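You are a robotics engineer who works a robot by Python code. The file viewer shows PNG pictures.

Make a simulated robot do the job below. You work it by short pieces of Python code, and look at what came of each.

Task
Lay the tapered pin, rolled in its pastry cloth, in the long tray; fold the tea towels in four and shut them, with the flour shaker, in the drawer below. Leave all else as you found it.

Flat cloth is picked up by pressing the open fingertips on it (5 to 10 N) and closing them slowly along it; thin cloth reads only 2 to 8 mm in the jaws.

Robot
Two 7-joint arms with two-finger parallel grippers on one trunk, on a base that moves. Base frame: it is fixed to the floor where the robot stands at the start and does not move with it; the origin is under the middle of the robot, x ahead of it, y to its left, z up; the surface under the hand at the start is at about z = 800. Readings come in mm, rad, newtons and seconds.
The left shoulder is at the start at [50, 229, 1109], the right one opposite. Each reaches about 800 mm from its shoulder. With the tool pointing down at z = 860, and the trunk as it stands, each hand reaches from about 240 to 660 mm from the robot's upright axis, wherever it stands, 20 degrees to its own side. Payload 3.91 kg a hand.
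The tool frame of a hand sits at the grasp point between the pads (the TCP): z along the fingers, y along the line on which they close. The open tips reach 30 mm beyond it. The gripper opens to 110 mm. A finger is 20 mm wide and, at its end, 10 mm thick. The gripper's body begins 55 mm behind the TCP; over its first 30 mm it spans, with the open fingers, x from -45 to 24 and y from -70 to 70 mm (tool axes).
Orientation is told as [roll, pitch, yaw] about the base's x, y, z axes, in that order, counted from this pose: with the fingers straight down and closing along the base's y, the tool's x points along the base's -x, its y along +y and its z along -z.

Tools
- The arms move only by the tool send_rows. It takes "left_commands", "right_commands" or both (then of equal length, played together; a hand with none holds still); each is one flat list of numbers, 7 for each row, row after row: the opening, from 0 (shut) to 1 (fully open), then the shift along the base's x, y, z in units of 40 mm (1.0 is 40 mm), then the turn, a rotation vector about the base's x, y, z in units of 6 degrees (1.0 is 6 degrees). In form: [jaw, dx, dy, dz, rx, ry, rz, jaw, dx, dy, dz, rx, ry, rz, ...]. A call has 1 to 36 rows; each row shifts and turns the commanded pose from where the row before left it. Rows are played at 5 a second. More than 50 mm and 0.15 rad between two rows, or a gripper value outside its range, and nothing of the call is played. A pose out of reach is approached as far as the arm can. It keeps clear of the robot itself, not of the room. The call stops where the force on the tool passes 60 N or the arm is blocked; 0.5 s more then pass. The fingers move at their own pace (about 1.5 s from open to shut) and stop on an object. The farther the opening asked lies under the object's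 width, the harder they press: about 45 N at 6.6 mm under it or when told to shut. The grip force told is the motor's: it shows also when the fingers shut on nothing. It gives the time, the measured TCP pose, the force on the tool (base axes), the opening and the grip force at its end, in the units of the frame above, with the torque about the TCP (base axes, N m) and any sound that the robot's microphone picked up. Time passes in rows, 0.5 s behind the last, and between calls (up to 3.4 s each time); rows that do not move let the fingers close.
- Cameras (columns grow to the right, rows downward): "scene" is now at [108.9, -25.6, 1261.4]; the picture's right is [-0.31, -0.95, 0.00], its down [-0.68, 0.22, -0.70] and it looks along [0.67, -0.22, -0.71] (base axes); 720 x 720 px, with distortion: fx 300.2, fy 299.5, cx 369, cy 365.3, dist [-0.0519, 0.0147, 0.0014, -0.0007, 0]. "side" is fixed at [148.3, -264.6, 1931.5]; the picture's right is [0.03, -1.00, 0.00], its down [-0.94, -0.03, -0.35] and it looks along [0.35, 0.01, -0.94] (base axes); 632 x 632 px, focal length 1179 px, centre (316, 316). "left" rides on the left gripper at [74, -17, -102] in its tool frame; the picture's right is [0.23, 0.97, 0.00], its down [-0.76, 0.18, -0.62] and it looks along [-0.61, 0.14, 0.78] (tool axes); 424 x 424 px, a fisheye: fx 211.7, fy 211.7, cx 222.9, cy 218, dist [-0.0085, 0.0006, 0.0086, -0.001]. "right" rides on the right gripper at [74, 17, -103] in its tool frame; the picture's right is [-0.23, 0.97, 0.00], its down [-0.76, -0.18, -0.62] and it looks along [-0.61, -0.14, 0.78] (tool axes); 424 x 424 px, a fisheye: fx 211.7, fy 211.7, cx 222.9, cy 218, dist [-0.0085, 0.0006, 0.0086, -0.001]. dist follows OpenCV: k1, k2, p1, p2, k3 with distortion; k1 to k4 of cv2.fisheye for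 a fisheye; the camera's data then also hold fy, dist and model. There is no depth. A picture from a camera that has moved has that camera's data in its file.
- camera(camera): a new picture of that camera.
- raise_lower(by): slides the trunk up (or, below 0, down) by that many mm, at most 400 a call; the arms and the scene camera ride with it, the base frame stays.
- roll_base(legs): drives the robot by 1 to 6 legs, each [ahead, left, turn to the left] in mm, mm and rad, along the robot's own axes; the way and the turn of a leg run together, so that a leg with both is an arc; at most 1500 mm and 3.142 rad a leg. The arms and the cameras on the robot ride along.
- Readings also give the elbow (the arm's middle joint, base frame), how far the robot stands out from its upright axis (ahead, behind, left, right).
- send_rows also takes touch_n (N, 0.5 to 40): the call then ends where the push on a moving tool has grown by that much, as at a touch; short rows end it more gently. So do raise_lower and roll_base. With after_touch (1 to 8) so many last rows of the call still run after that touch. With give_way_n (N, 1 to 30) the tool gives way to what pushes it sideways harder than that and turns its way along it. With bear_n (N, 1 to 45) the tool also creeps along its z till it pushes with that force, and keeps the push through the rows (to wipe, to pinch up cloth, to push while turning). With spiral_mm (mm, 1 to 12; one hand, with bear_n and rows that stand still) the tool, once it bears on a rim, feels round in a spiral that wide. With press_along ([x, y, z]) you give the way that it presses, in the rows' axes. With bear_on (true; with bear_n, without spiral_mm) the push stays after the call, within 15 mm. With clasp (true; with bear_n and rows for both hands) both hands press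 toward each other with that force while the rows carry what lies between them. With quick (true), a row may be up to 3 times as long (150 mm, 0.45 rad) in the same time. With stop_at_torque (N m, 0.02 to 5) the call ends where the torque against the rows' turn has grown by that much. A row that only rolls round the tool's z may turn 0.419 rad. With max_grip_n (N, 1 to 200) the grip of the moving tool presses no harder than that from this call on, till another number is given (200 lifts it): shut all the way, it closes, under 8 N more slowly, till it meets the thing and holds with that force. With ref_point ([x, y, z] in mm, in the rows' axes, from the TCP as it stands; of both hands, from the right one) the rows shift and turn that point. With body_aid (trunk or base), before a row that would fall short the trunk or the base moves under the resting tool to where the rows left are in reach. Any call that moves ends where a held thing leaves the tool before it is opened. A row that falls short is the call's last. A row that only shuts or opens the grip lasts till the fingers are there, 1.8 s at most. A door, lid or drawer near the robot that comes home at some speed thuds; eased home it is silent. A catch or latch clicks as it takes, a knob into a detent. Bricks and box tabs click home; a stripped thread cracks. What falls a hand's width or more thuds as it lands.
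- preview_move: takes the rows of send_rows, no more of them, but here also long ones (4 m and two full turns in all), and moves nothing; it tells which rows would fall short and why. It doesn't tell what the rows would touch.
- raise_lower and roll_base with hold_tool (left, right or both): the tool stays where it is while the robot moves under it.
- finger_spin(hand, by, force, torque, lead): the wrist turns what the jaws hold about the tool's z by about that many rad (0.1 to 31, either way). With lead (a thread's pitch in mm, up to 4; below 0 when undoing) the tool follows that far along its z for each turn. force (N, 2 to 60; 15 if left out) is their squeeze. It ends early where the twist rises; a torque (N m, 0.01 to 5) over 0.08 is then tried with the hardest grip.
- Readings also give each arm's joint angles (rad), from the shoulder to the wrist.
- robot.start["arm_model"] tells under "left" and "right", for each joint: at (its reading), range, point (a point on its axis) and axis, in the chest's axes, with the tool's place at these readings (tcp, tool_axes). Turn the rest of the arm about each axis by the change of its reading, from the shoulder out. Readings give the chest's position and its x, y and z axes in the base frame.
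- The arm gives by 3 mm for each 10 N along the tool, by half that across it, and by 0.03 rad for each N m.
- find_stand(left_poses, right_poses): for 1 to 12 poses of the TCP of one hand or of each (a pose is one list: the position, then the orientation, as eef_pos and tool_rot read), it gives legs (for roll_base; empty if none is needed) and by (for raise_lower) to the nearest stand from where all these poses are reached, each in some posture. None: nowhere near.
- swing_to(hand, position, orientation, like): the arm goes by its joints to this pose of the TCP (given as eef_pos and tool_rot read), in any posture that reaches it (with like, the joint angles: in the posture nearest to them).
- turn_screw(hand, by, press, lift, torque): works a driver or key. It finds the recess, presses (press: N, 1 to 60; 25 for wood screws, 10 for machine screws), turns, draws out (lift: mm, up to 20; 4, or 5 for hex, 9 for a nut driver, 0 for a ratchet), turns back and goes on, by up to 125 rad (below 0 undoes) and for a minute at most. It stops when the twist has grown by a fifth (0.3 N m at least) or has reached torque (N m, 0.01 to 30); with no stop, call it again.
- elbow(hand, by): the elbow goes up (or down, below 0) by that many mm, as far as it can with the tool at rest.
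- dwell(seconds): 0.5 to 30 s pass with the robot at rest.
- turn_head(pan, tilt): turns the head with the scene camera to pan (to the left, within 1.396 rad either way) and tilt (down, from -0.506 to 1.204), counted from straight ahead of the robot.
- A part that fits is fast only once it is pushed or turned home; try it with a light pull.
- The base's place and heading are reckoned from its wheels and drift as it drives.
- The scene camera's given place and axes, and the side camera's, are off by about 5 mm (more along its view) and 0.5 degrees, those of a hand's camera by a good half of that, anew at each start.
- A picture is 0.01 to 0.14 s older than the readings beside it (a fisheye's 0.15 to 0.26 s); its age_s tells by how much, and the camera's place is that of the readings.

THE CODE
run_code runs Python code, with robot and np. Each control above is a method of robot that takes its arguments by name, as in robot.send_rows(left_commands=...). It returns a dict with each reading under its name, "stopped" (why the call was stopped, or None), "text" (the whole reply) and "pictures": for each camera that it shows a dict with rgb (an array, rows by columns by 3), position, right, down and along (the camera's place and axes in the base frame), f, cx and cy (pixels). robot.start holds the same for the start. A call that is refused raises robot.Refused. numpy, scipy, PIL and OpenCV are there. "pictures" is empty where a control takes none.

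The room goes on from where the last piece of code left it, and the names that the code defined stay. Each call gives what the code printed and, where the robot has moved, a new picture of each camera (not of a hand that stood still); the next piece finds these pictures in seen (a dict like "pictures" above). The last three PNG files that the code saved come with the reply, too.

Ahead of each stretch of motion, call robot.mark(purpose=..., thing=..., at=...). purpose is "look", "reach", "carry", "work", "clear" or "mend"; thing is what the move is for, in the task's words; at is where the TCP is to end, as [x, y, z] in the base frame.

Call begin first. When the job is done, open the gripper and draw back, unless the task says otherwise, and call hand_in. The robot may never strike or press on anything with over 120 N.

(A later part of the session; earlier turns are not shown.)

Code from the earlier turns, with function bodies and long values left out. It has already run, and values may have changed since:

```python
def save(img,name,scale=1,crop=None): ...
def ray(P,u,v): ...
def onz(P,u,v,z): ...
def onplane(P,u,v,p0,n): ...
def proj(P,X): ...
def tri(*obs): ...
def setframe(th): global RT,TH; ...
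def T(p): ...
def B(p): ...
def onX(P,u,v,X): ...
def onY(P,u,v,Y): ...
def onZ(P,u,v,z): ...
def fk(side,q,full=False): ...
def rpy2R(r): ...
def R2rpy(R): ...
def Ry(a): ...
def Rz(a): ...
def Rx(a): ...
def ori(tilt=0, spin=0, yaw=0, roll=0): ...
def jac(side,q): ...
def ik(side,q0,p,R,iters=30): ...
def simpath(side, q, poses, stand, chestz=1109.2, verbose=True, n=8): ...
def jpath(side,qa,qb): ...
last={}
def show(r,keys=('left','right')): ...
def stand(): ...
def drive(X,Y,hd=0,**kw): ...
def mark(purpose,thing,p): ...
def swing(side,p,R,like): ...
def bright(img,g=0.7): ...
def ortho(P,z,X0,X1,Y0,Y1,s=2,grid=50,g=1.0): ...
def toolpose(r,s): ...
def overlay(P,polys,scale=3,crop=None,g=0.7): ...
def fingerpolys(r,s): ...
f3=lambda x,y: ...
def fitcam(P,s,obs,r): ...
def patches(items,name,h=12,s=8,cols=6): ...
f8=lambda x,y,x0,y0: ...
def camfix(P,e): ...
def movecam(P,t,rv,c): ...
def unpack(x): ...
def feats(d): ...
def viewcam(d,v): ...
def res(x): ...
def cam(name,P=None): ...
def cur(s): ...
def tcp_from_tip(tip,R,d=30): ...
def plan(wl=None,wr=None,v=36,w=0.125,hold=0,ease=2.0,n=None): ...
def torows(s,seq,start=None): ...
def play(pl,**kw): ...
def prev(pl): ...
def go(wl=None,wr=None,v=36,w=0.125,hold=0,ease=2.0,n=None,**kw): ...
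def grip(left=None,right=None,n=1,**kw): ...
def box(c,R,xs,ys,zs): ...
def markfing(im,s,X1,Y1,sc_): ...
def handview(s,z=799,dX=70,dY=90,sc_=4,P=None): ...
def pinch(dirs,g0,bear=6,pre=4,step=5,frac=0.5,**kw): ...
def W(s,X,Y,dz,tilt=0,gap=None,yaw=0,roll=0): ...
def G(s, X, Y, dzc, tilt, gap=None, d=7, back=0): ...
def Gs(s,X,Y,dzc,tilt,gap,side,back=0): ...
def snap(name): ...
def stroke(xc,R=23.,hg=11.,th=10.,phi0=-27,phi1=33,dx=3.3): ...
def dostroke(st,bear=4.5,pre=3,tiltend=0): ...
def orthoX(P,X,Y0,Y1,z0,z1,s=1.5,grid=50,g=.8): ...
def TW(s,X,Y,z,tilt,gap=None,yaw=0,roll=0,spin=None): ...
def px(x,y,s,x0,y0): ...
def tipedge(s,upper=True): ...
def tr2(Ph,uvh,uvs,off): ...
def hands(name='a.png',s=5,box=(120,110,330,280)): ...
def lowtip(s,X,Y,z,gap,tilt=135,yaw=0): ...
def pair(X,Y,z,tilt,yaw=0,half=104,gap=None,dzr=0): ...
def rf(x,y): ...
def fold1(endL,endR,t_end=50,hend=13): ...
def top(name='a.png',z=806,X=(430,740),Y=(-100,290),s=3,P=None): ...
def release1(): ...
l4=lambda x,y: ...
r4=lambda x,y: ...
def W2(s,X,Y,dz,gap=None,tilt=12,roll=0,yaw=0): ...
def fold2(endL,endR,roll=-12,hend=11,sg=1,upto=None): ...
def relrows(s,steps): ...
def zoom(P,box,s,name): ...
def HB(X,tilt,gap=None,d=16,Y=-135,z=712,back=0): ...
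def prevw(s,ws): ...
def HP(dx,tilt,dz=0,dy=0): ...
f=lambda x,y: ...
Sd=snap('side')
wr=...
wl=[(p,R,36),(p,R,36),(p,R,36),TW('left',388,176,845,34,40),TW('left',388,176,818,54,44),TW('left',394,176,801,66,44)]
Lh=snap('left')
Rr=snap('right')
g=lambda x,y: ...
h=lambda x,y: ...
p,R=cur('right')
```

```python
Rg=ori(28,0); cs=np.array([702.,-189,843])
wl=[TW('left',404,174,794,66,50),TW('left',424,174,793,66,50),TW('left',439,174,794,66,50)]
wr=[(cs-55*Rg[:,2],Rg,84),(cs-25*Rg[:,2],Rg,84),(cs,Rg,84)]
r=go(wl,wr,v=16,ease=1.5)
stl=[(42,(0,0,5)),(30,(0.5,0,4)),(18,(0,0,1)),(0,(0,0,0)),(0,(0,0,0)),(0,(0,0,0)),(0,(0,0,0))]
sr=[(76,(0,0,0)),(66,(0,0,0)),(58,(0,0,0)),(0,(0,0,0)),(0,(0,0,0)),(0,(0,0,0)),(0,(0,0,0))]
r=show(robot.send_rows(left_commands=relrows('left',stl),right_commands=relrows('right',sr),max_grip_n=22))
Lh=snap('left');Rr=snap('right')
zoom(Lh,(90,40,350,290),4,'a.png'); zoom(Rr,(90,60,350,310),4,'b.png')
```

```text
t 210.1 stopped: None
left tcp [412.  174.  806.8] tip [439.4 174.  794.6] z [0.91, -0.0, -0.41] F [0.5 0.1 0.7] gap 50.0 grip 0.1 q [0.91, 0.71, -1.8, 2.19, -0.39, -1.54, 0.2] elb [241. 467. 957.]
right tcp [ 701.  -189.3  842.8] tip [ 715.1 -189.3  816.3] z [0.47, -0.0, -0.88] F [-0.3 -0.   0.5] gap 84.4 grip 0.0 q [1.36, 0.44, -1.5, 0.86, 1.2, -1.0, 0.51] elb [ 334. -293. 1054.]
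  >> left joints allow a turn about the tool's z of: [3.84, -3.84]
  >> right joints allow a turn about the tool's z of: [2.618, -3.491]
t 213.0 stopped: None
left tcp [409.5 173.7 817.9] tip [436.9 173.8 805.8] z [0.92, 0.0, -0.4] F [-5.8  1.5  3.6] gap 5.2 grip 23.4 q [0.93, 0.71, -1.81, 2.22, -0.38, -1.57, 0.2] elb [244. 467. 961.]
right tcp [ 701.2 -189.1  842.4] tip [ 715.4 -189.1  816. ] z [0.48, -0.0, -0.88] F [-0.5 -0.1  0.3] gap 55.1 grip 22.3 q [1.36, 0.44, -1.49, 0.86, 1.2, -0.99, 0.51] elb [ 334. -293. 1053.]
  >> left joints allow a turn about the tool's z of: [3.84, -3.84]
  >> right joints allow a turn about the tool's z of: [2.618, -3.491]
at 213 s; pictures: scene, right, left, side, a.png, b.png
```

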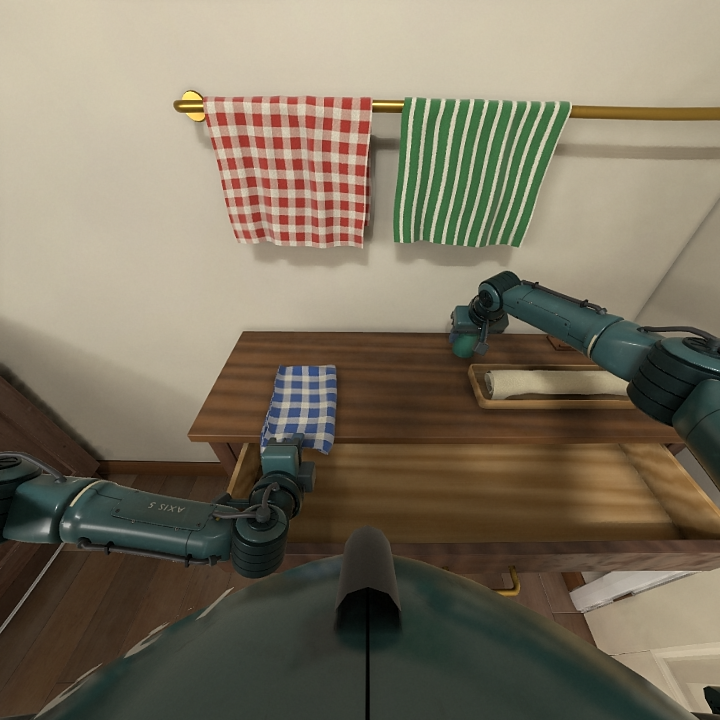

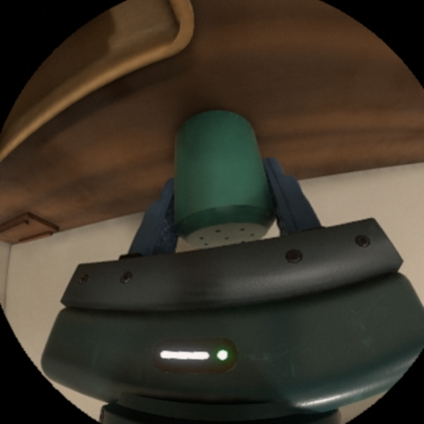

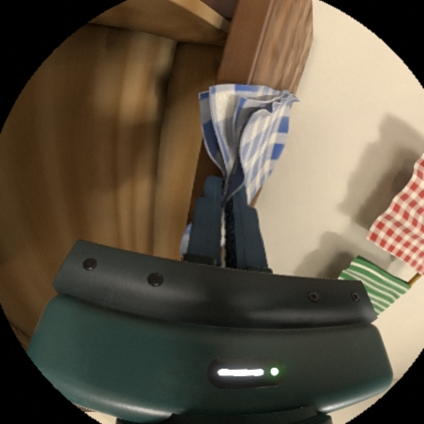

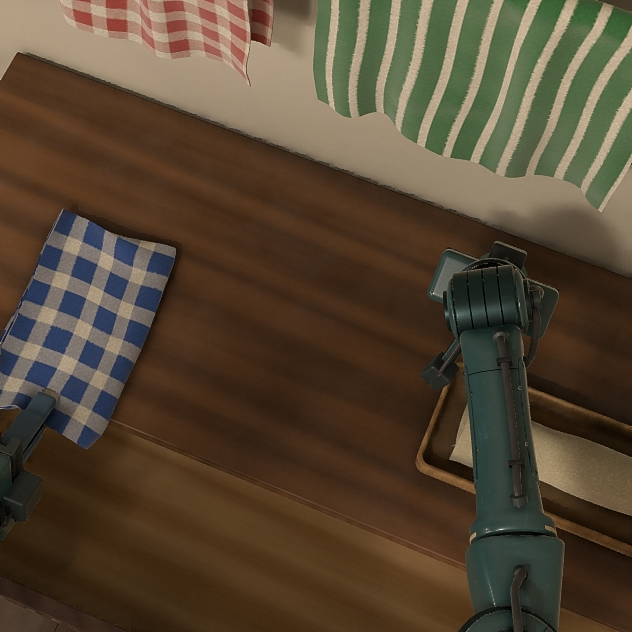

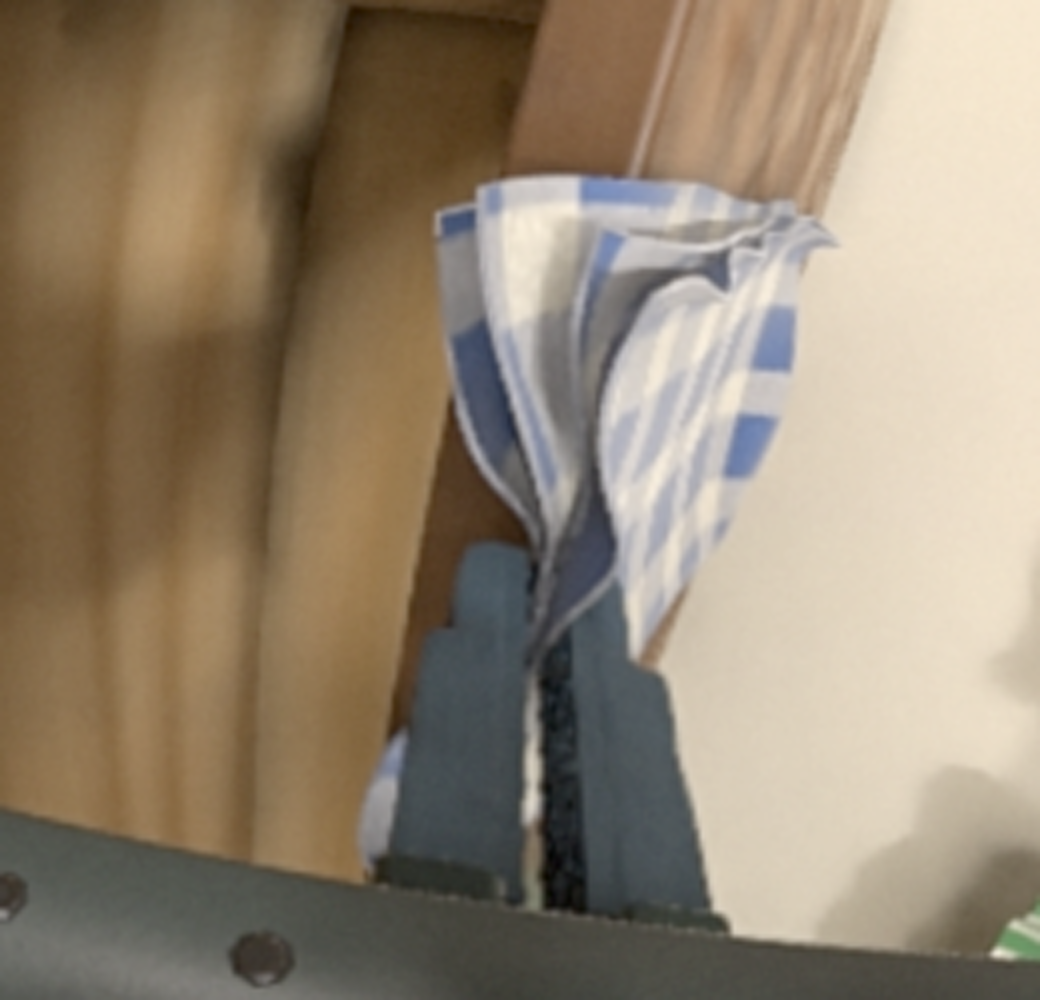

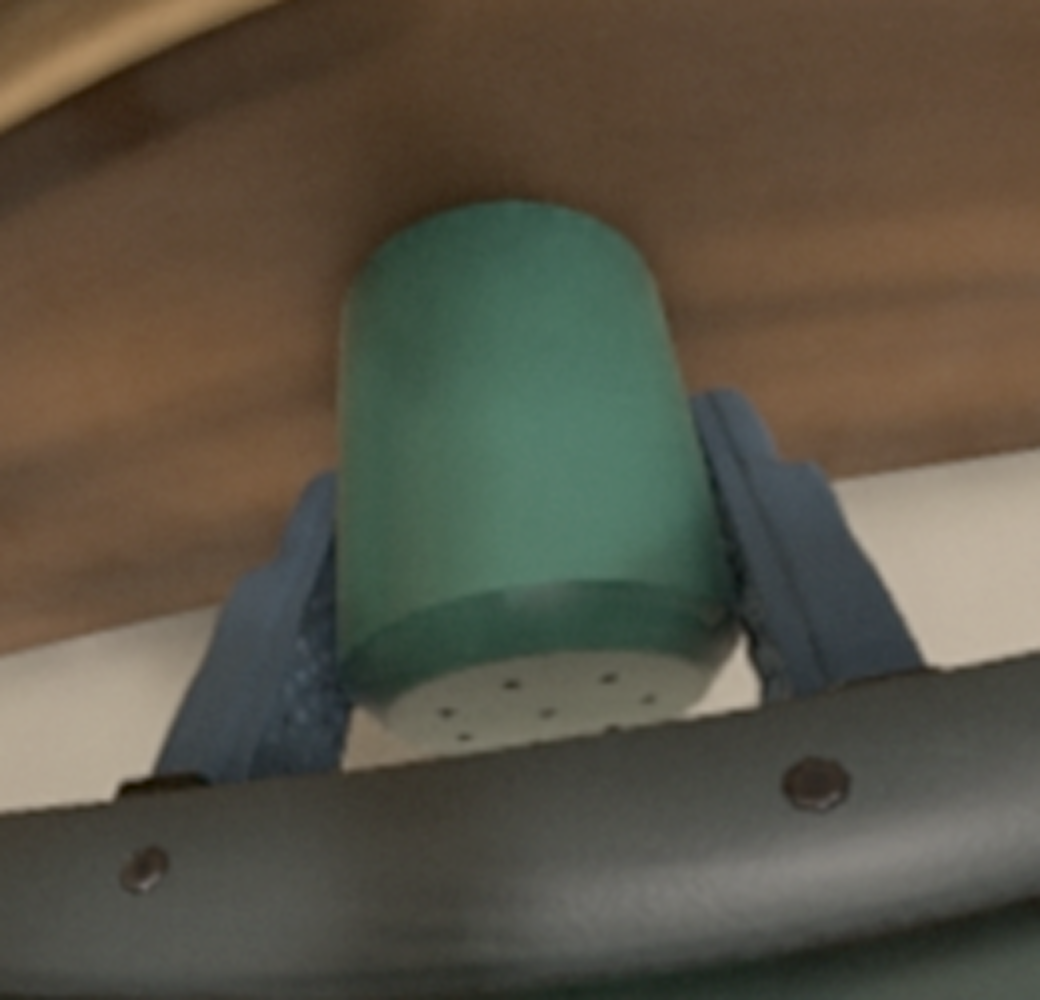

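```python
mark('carry','blue tea towel and flour shaker to the drawer',[360,255,935])
def SH(X,Y,z,yaw): return (np.array([X,Y,z],float),ori(28,0,yaw),None)
wl=[TW('left',436,174,835,58),TW('left',470,174,925,32),TW('left',485,185,1015,10,yaw=12),TW('left',400,230,1020,3,yaw=65),TW('left',360,252,965,2,yaw=90),TW('left',360,256,905,3,yaw=90)]
wr=[SH(698,-189,875,0),SH(650,-210,932,-6),SH(540,-300,938,-35),SH(410,-440,915,-72),SH(360,-498,850,-90),SH(357,-503,795,-90)]
pl=plan(wl,wr,v=28,w=0.11,ease=2.5); prev(pl)
r=play(pl)
Lh=snap('left');Rr=snap('right'); Sc=snap('scene')
zoom(Sc,(150,300,720,640),2.5,'a.png')
```

```text
preview 28 rows: every row is in reach
t 219.0 stopped: None
left tcp [363.2 254.3 933.3] tip [363.2 255.8 903.3] z [-0.0, 0.05, -1.0] F [ 0.5 -0.   0.1] gap 4.8 grip 22.0 q [1.63, 0.96, -1.6, 2.19, 1.59, -1.61, 1.23] elb [ 243.  521. 1124.]
right tcp [ 357.  -502.9  795.4] tip [ 356.9 -516.9  768.9] z [-0.0, -0.47, -0.88] F [-0.3  0.3 -1.3] gap 55.1 grip 22.2 q [1.22, 1.47, -1.68, 1.78, 0.96, -1.34, 2.08] elb [  97. -486. 1094.]
  >> left joints allow a turn about the tool's z of: [4.189, -1.745]
  >> right joints allow a turn about the tool's z of: [0.873, -5.061]
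at 220 s; pictures: scene, right, left, side, a.png
```

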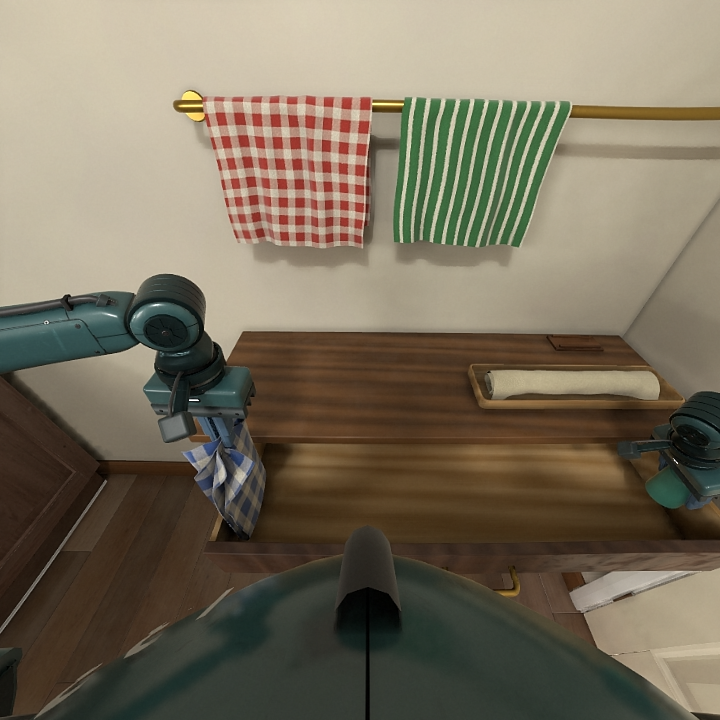

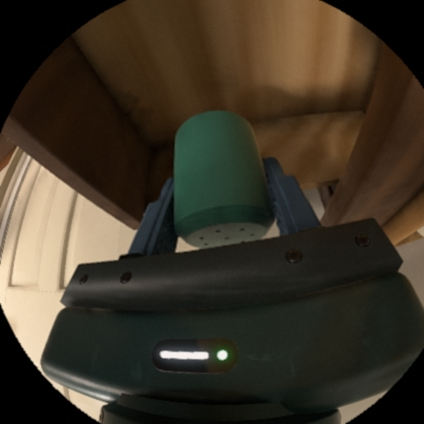

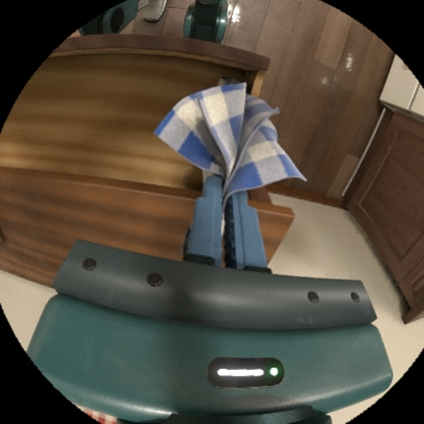

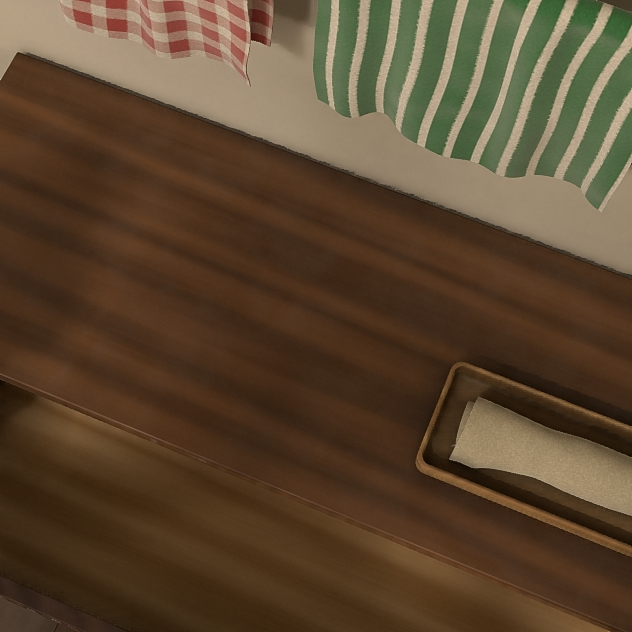

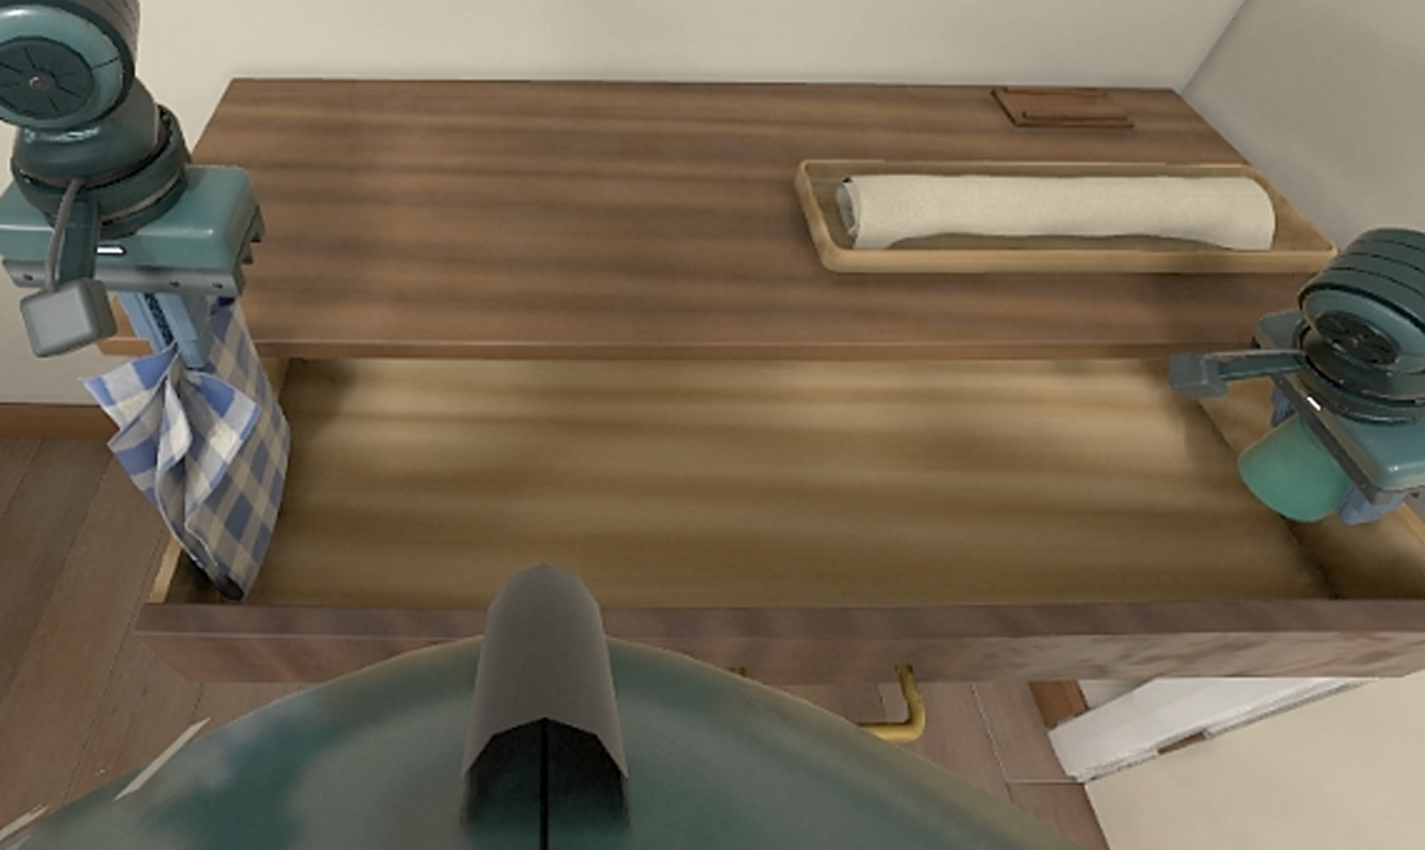

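```python
zoom(Sc,(170,400,290,560),7,'a.png'); zoom(Lh,(130,40,330,240),5,'b.png')
for z in(690,700): print(onZ(Sc,*px(238,597,2.5,150,300),z).round(),onZ(Sc,*px(289,440,2.5,150,300),z).round())
for z in(668,672,676): print(z,'floor corner',onZ(Rr,150,149,z).round(),onZ(Rr,310,114,z).round(),onZ(Rr,110,90,z).round())
for z in(764,768,772): print(z,'rim',onZ(Rr,138,226,z).round(),onZ(Rr,10,117,z).round(),onZ(Rr,320,185,z).round())
print('edge',onZ(Rr,395,100,777).round(),onZ(Rr,350,170,777).round())
```

```text
[300. 266. 690.] [423. 260. 690.]
[297. 262. 700.] [417. 256. 700.]
668 floor corner [ 265. -564.  668.] [ 464. -561.  668.] [ 268. -468.  668.]
672 floor corner [ 268. -560.  672.] [ 462. -557.  672.] [ 270. -466.  672.]
676 floor corner [ 270. -556.  676.] [ 460. -554.  676.] [ 272. -465.  676.]
764 rim [ 251. -576.  764.] [ 259. -409.  764.] [ 440. -561.  764.]
768 rim [ 256. -568.  768.] [ 264. -408.  768.] [ 437. -554.  768.]
772 rim [ 262. -560.  772.] [ 270. -408.  772.] [ 434. -546.  772.]
edge [ 463. -456.  777.] [ 452. -521.  777.]
at 220 s; pictures: a.png, b.png
```

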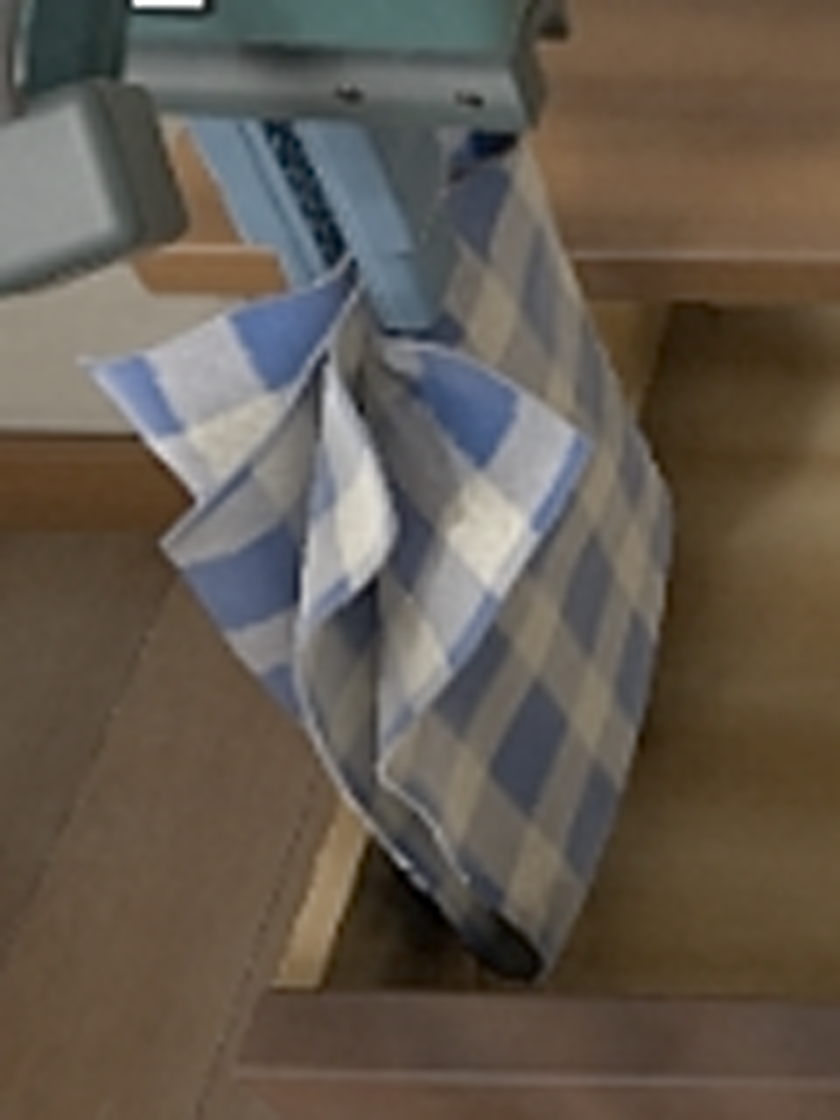

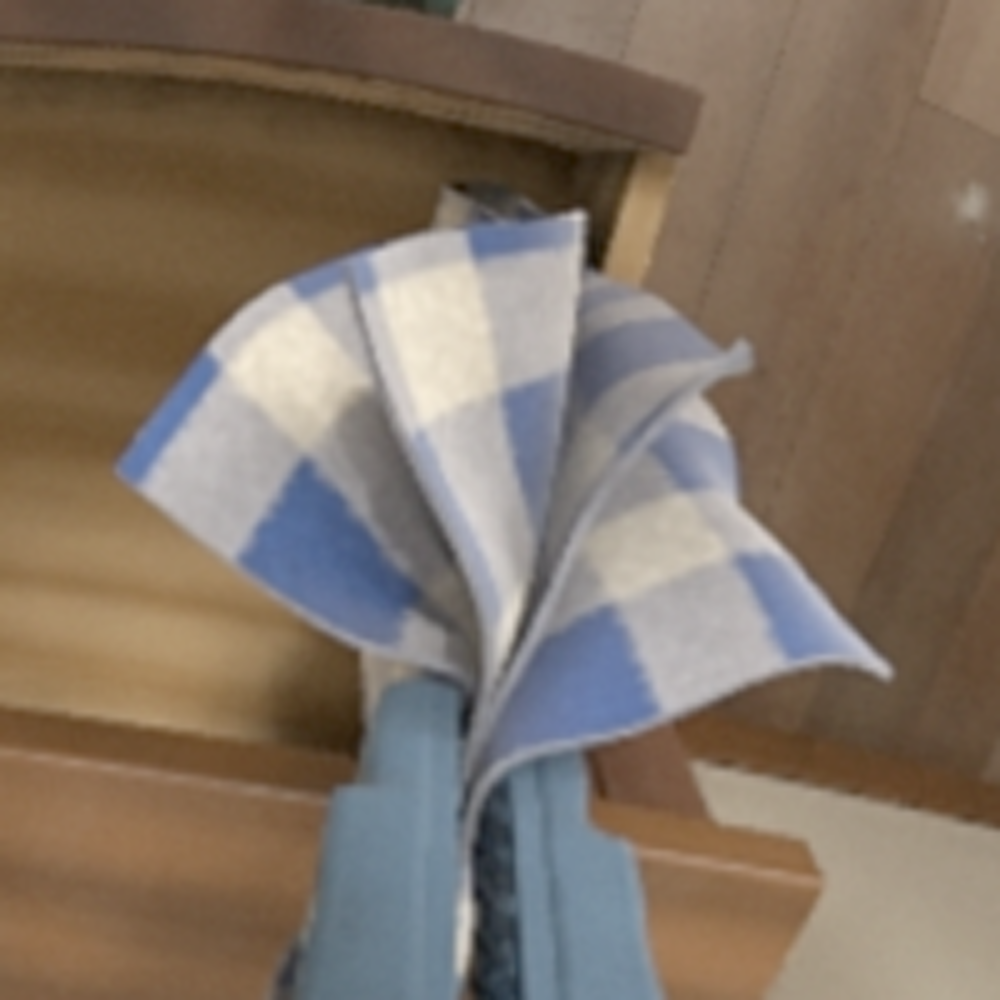

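```python
ZF=675
def LY(s,X,Y,h,t,gap=None): return TW(s,X,Y,ZF+h-(0 if s=='left' else 3),t,gap,yaw=90 if s=='left' else -90)
mark('carry','blue tea towel and flour shaker into the drawer',[372,50,715])
wl=[LY('left',362,250,203,6),LY('left',363,226,180,14),LY('left',366,172,130,26),LY('left',369,115,80,35),LY('left',371,80,50,38)]
wr=[SH(357,-504,788,-90),SH(357,-505,780,-90),SH(357,-506,760,-90),SH(357,-507,738,-90),SH(357,-507,725,-90)]
r=go(wl,wr,v=17,ease=2)
Lh=snap('left');Rr=snap('right'); Sc=snap('scene')
zoom(Sc,(210,410,400,570),6,'a.png'); zoom(Lh,(80,20,400,260),4,'b.png')
```

```text
t 223.8 stopped: None
left tcp [370.3  62.1 749.1] tip [370.4  80.5 725.4] z [0.0, 0.61, -0.79] F [-0.1  0.3  0.6] gap 4.8 grip 22.0 q [1.32, -0.15, -2.0, 1.31, 1.39, -1.79, 1.54] elb [ 341.  216. 1028.]
right tcp [ 357.4 -507.1  726.2] tip [ 357.3 -521.2  699.7] z [-0.0, -0.47, -0.88] F [-0.6  0.5  4.2] gap 55.1 grip 21.9 q [1.16, 1.36, -1.81, 1.63, 0.92, -1.16, 2.16] elb [ 126. -478. 1075.]
  >> left joints allow a turn about the tool's z of: [4.538, -1.396]
  >> right joints allow a turn about the tool's z of: [0.873, -5.236]
at 224 s; pictures: scene, right, left, side, a.png, b.png
```

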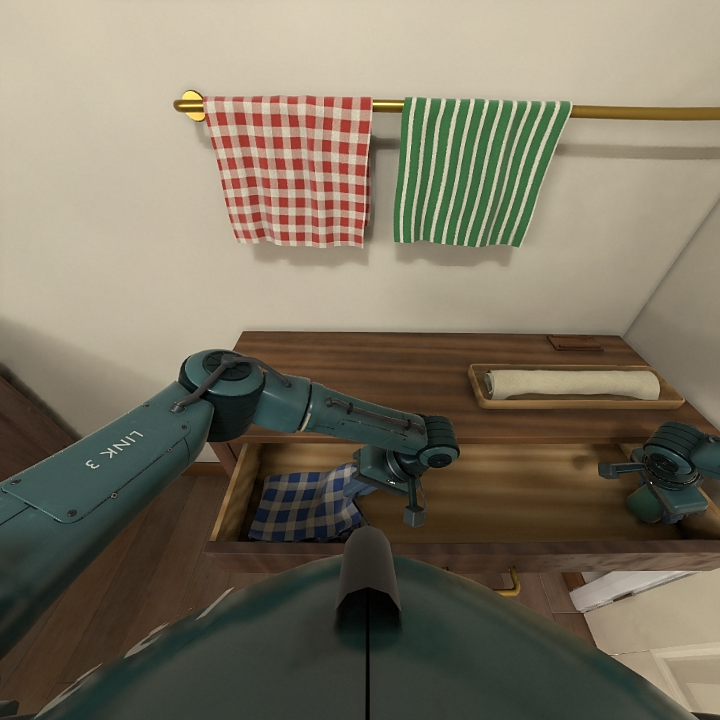

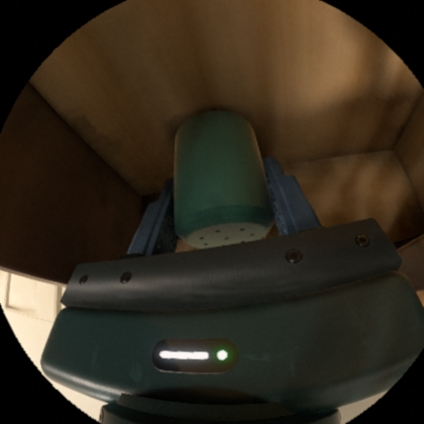

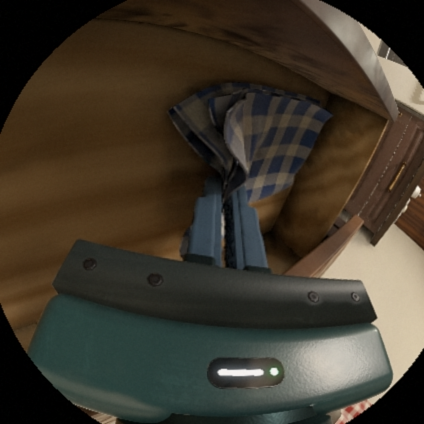

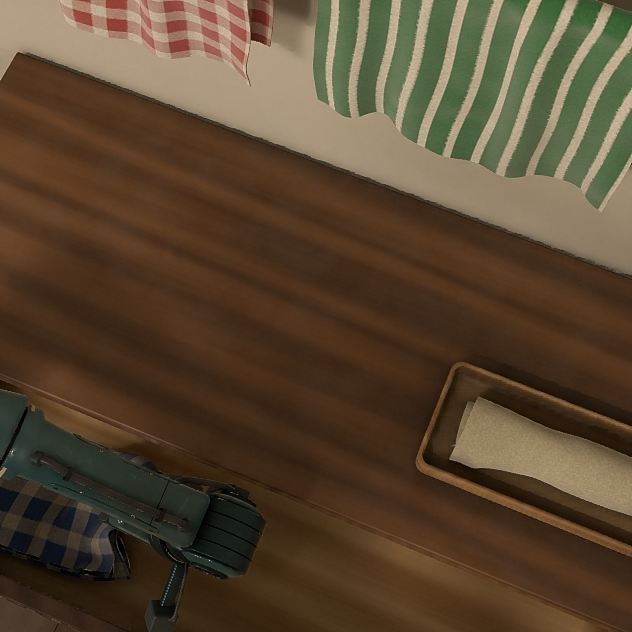

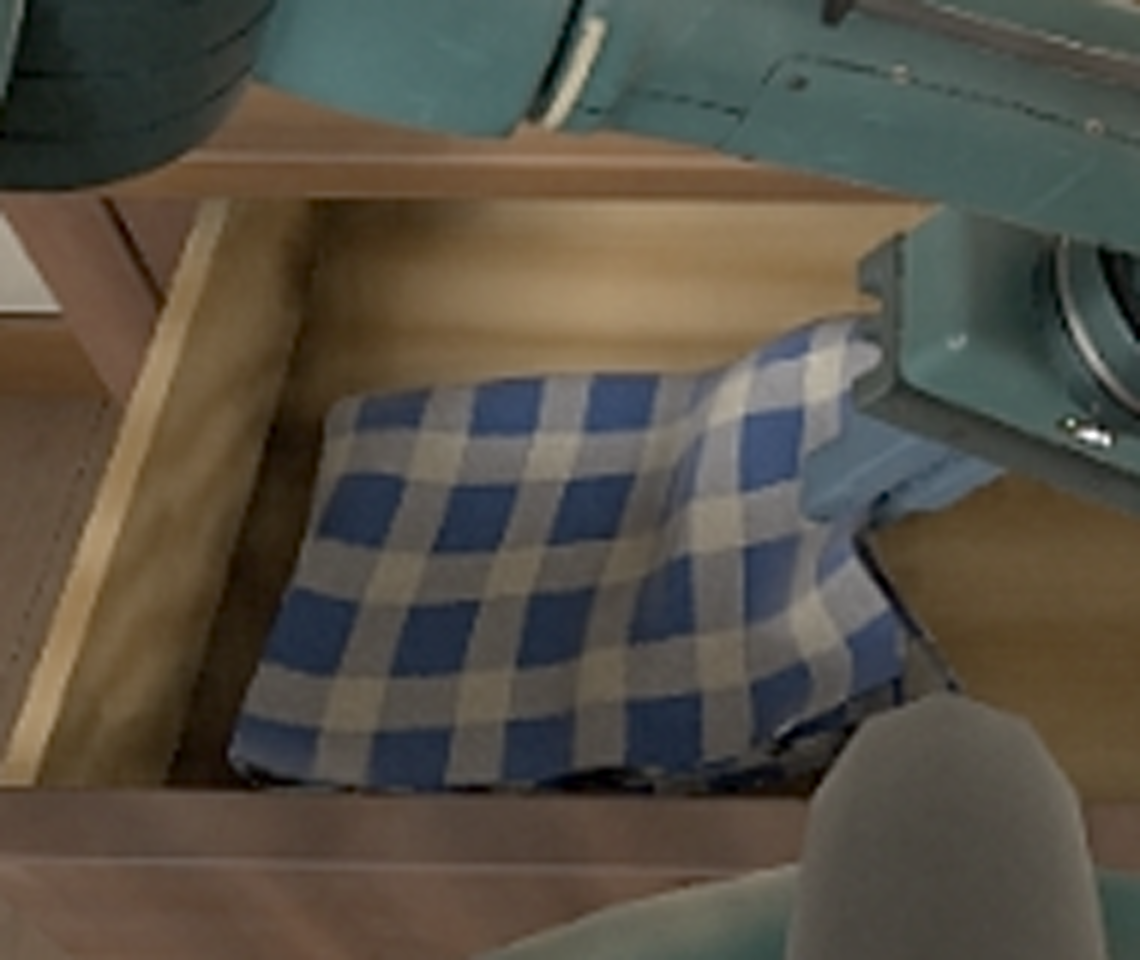

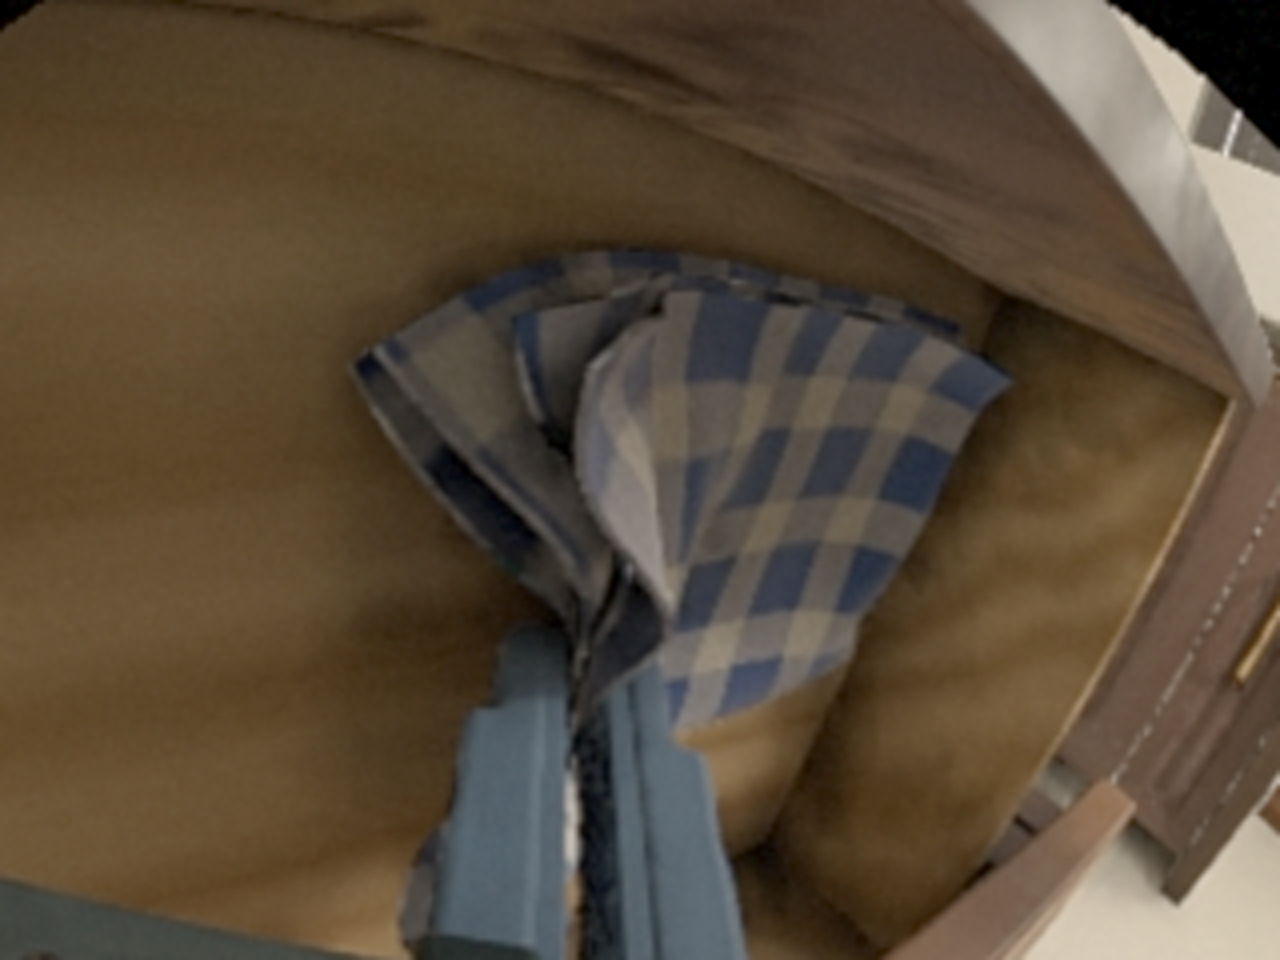

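```python
for z in(672,677,682,687): print(z,'floor corner',onZ(Rr,143,197,z).round(),onZ(Rr,394,151,z).round(),onZ(Rr,30,80,z).round(),' L',onZ(Lh,*px(1003,297,4,80,20),z).round(),onZ(Lh,*px(600,92,4,80,20),z).round(),onZ(Lh,*px(775,840,4,80,20),z).round())
ZF=685
r=go([LY('left',372,69,26,42),LY('left',372,63,15,45)],v=9,ease=1.2)
Lh=snap('left'); zoom(Lh,(80,20,400,260),4,'b.png')
```

```text
672 floor corner [ 267. -563.  672.] [ 540. -558.  672.] [ 269. -408.  672.]  L [268. 293. 672.] [265.  98. 672.] [537. 301. 672.]
677 floor corner [ 272. -556.  677.] [ 533. -551.  677.] [ 274. -407.  677.]  L [269. 283. 677.] [266.  94. 677.] [528. 290. 677.]
682 floor corner [ 277. -549.  682.] [ 525. -544.  682.] [ 278. -407.  682.]  L [270. 272. 682.] [267.  90. 682.] [520. 279. 682.]
687 floor corner [ 281. -541.  687.] [ 518. -537.  687.] [ 283. -406.  687.]  L [271. 262. 687.] [268.  86. 687.] [512. 269. 687.]
t 225.4 stopped: None
left tcp [372.2  41.2 721.2] tip [372.3  62.4 700. ] z [0.0, 0.71, -0.71] F [0.  0.2 0.7] gap 4.8 grip 22.3 q [1.21, -0.33, -2.08, 0.99, 1.36, -1.85, 1.44] elb [ 316.  164. 1001.]
  >> left joints allow a turn about the tool's z of: [4.363, -1.571]
at 226 s; pictures: scene, left, side, b.png
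```

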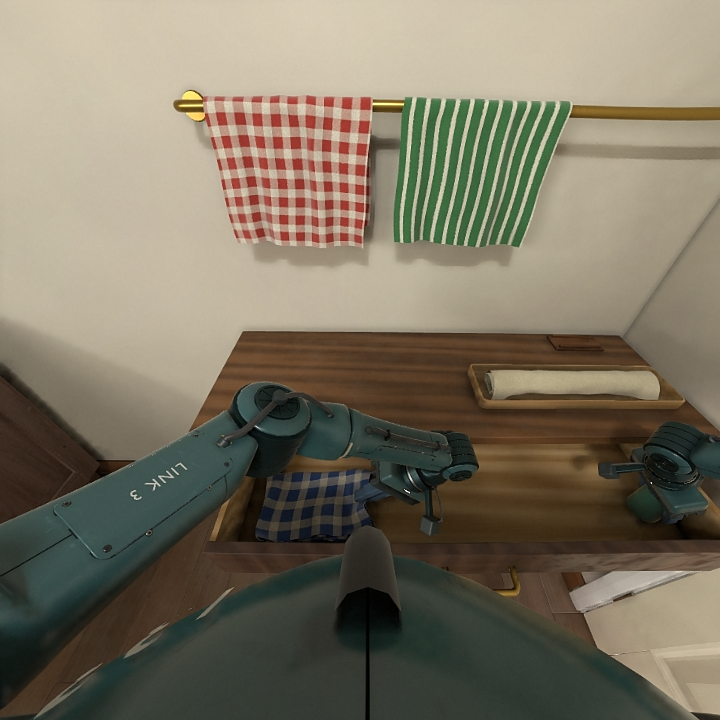

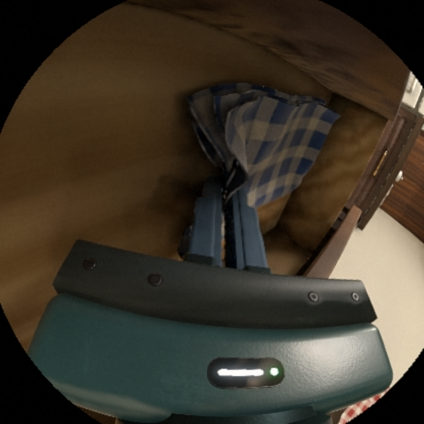

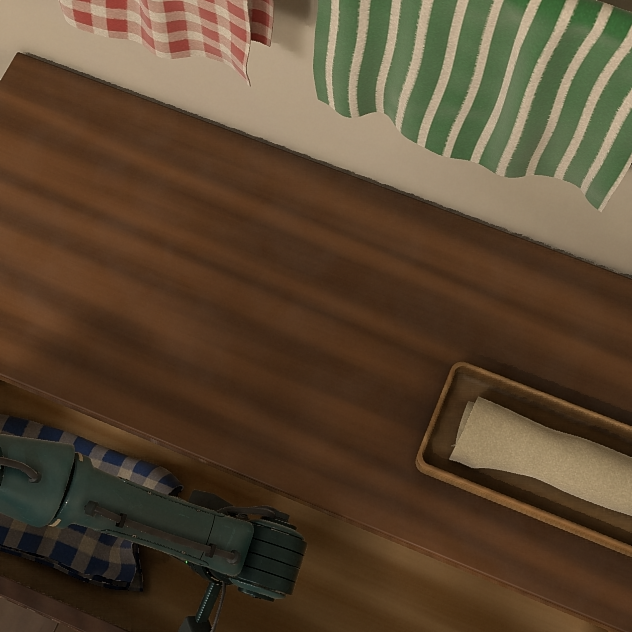

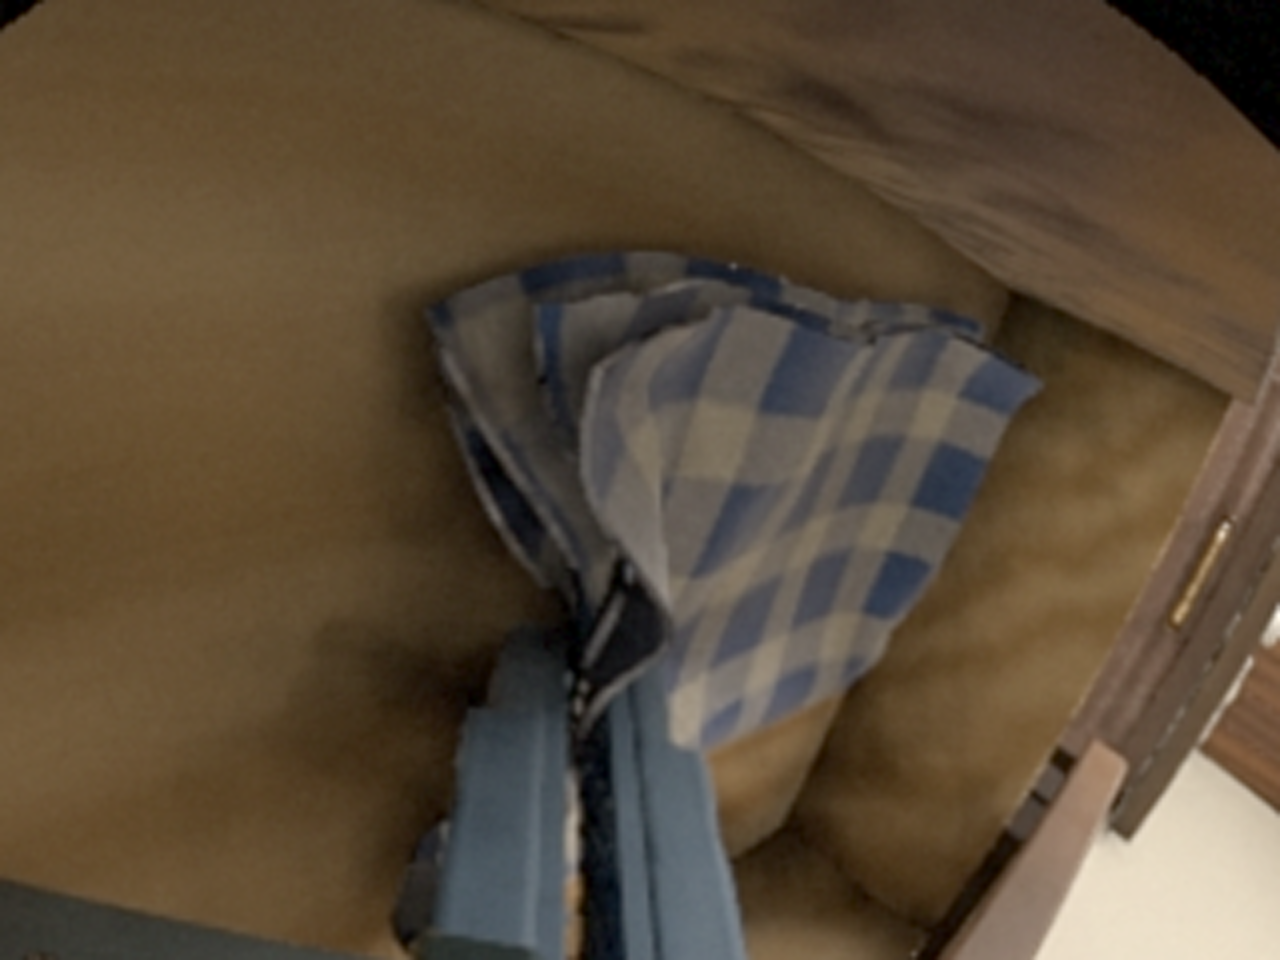

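```python
p,R=cur('right')
for dz in(-40,-44,-48,-52): 
    q_=onZ(Rr,217,110,p[2]+dz)-p; print(dz,'along',-q_[1], 'pre-grasp ray gives',673.1-(842.4+dz-798)*0.735-701.2)
mark('clear','blue tea towel and flour shaker',[372,20,900])
p,R=cur('left'); u=np.array([0,-R[2,2],R[1,2]]); print(u)
stl=[(14,4.5*u),(24,5*u),(24,(0,0,0))]
sr=[(62,(0,0,1)),(70,(0,0,0)),(76,(0,0,0))]
r=show(robot.send_rows(left_commands=relrows('left',stl),right_commands=relrows('right',sr)))
pr,Rr_=cur('right')
wl=[LY('left',372,46,27,40,26),LY('left',372,26,42,31,32),LY('left',372,20,100,22,36),TW('left',385,15,880,12,36,yaw=70)]
wr=[(pr+[0,4,14],Rr_,76),(pr+[0,9,35],Rr_,76),(pr+[0,18,85],Rr_,76),(np.array([375,-450,905.]),ori(22,0,-70),50)]
pl=plan(wl,wr,v=22,ease=2); prev(pl)
r=play(pl)
Sc=snap('scene'); zoom(Sc,(200,400,720,580),2.8,'a.png')
```

```text
-40 along -34.14885012987287 pre-grasp ray gives -31.33400000000006
-44 along -31.14339389554516 pre-grasp ray gives -28.394000000000005
-48 along -28.137937661217393 pre-grasp ray gives -25.45399999999995
-52 along -25.132481426889626 pre-grasp ray gives -22.51400000000001
[0.  0.7 0.7]
t 226.5 stopped: None
left tcp [372.2  48.1 727.8] tip [372.3  69.5 706.7] z [0.0, 0.71, -0.7] F [-0.1 -0.1  0.3] gap 24.1 grip 0.1 q [1.23, -0.29, -2.07, 1.05, 1.37, -1.86, 1.46] elb [ 321.  172. 1006.]
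right tcp [ 357.1 -506.8  726.1] tip [ 357.2 -520.9  699.6] z [0.0, -0.47, -0.88] F [ 0.1 -0.2  0.2] gap 75.5 grip 0.1 q [1.16, 1.36, -1.81, 1.64, 0.91, -1.16, 2.17] elb [ 125. -479. 1075.]
  >> left joints allow a turn about the tool's z of: [4.363, -1.571]
  >> right joints allow a turn about the tool's z of: [0.873, -5.236]
preview 12 rows: every row is in reach
t 229.3 stopped: None
left tcp [383.    8.7 909.5] tip [385.   14.6 880.2] z [0.07, 0.2, -0.98] F [0.2 0.2 0.2] gap 35.9 grip 0.0 q [1.57, 0.04, -1.63, 1.65, 1.5, -1.71, 1.26] elb [ 360.  271. 1112.]
right tcp [ 374.9 -449.5  905.3] tip [ 378.8 -460.2  877.5] z [0.13, -0.35, -0.93] F [-0.2  0.   0.4] gap 51.1 grip 0.1 q [1.4, 1.57, -1.51, 2.0, 1.14, -1.51, 1.69] elb [  71. -490. 1112.]
  >> left joints allow a turn about the tool's z of: [4.189, -1.745]
  >> right joints allow a turn about the tool's z of: [1.222, -4.538]
at 229 s; pictures: scene, right, left, side, a.png
```

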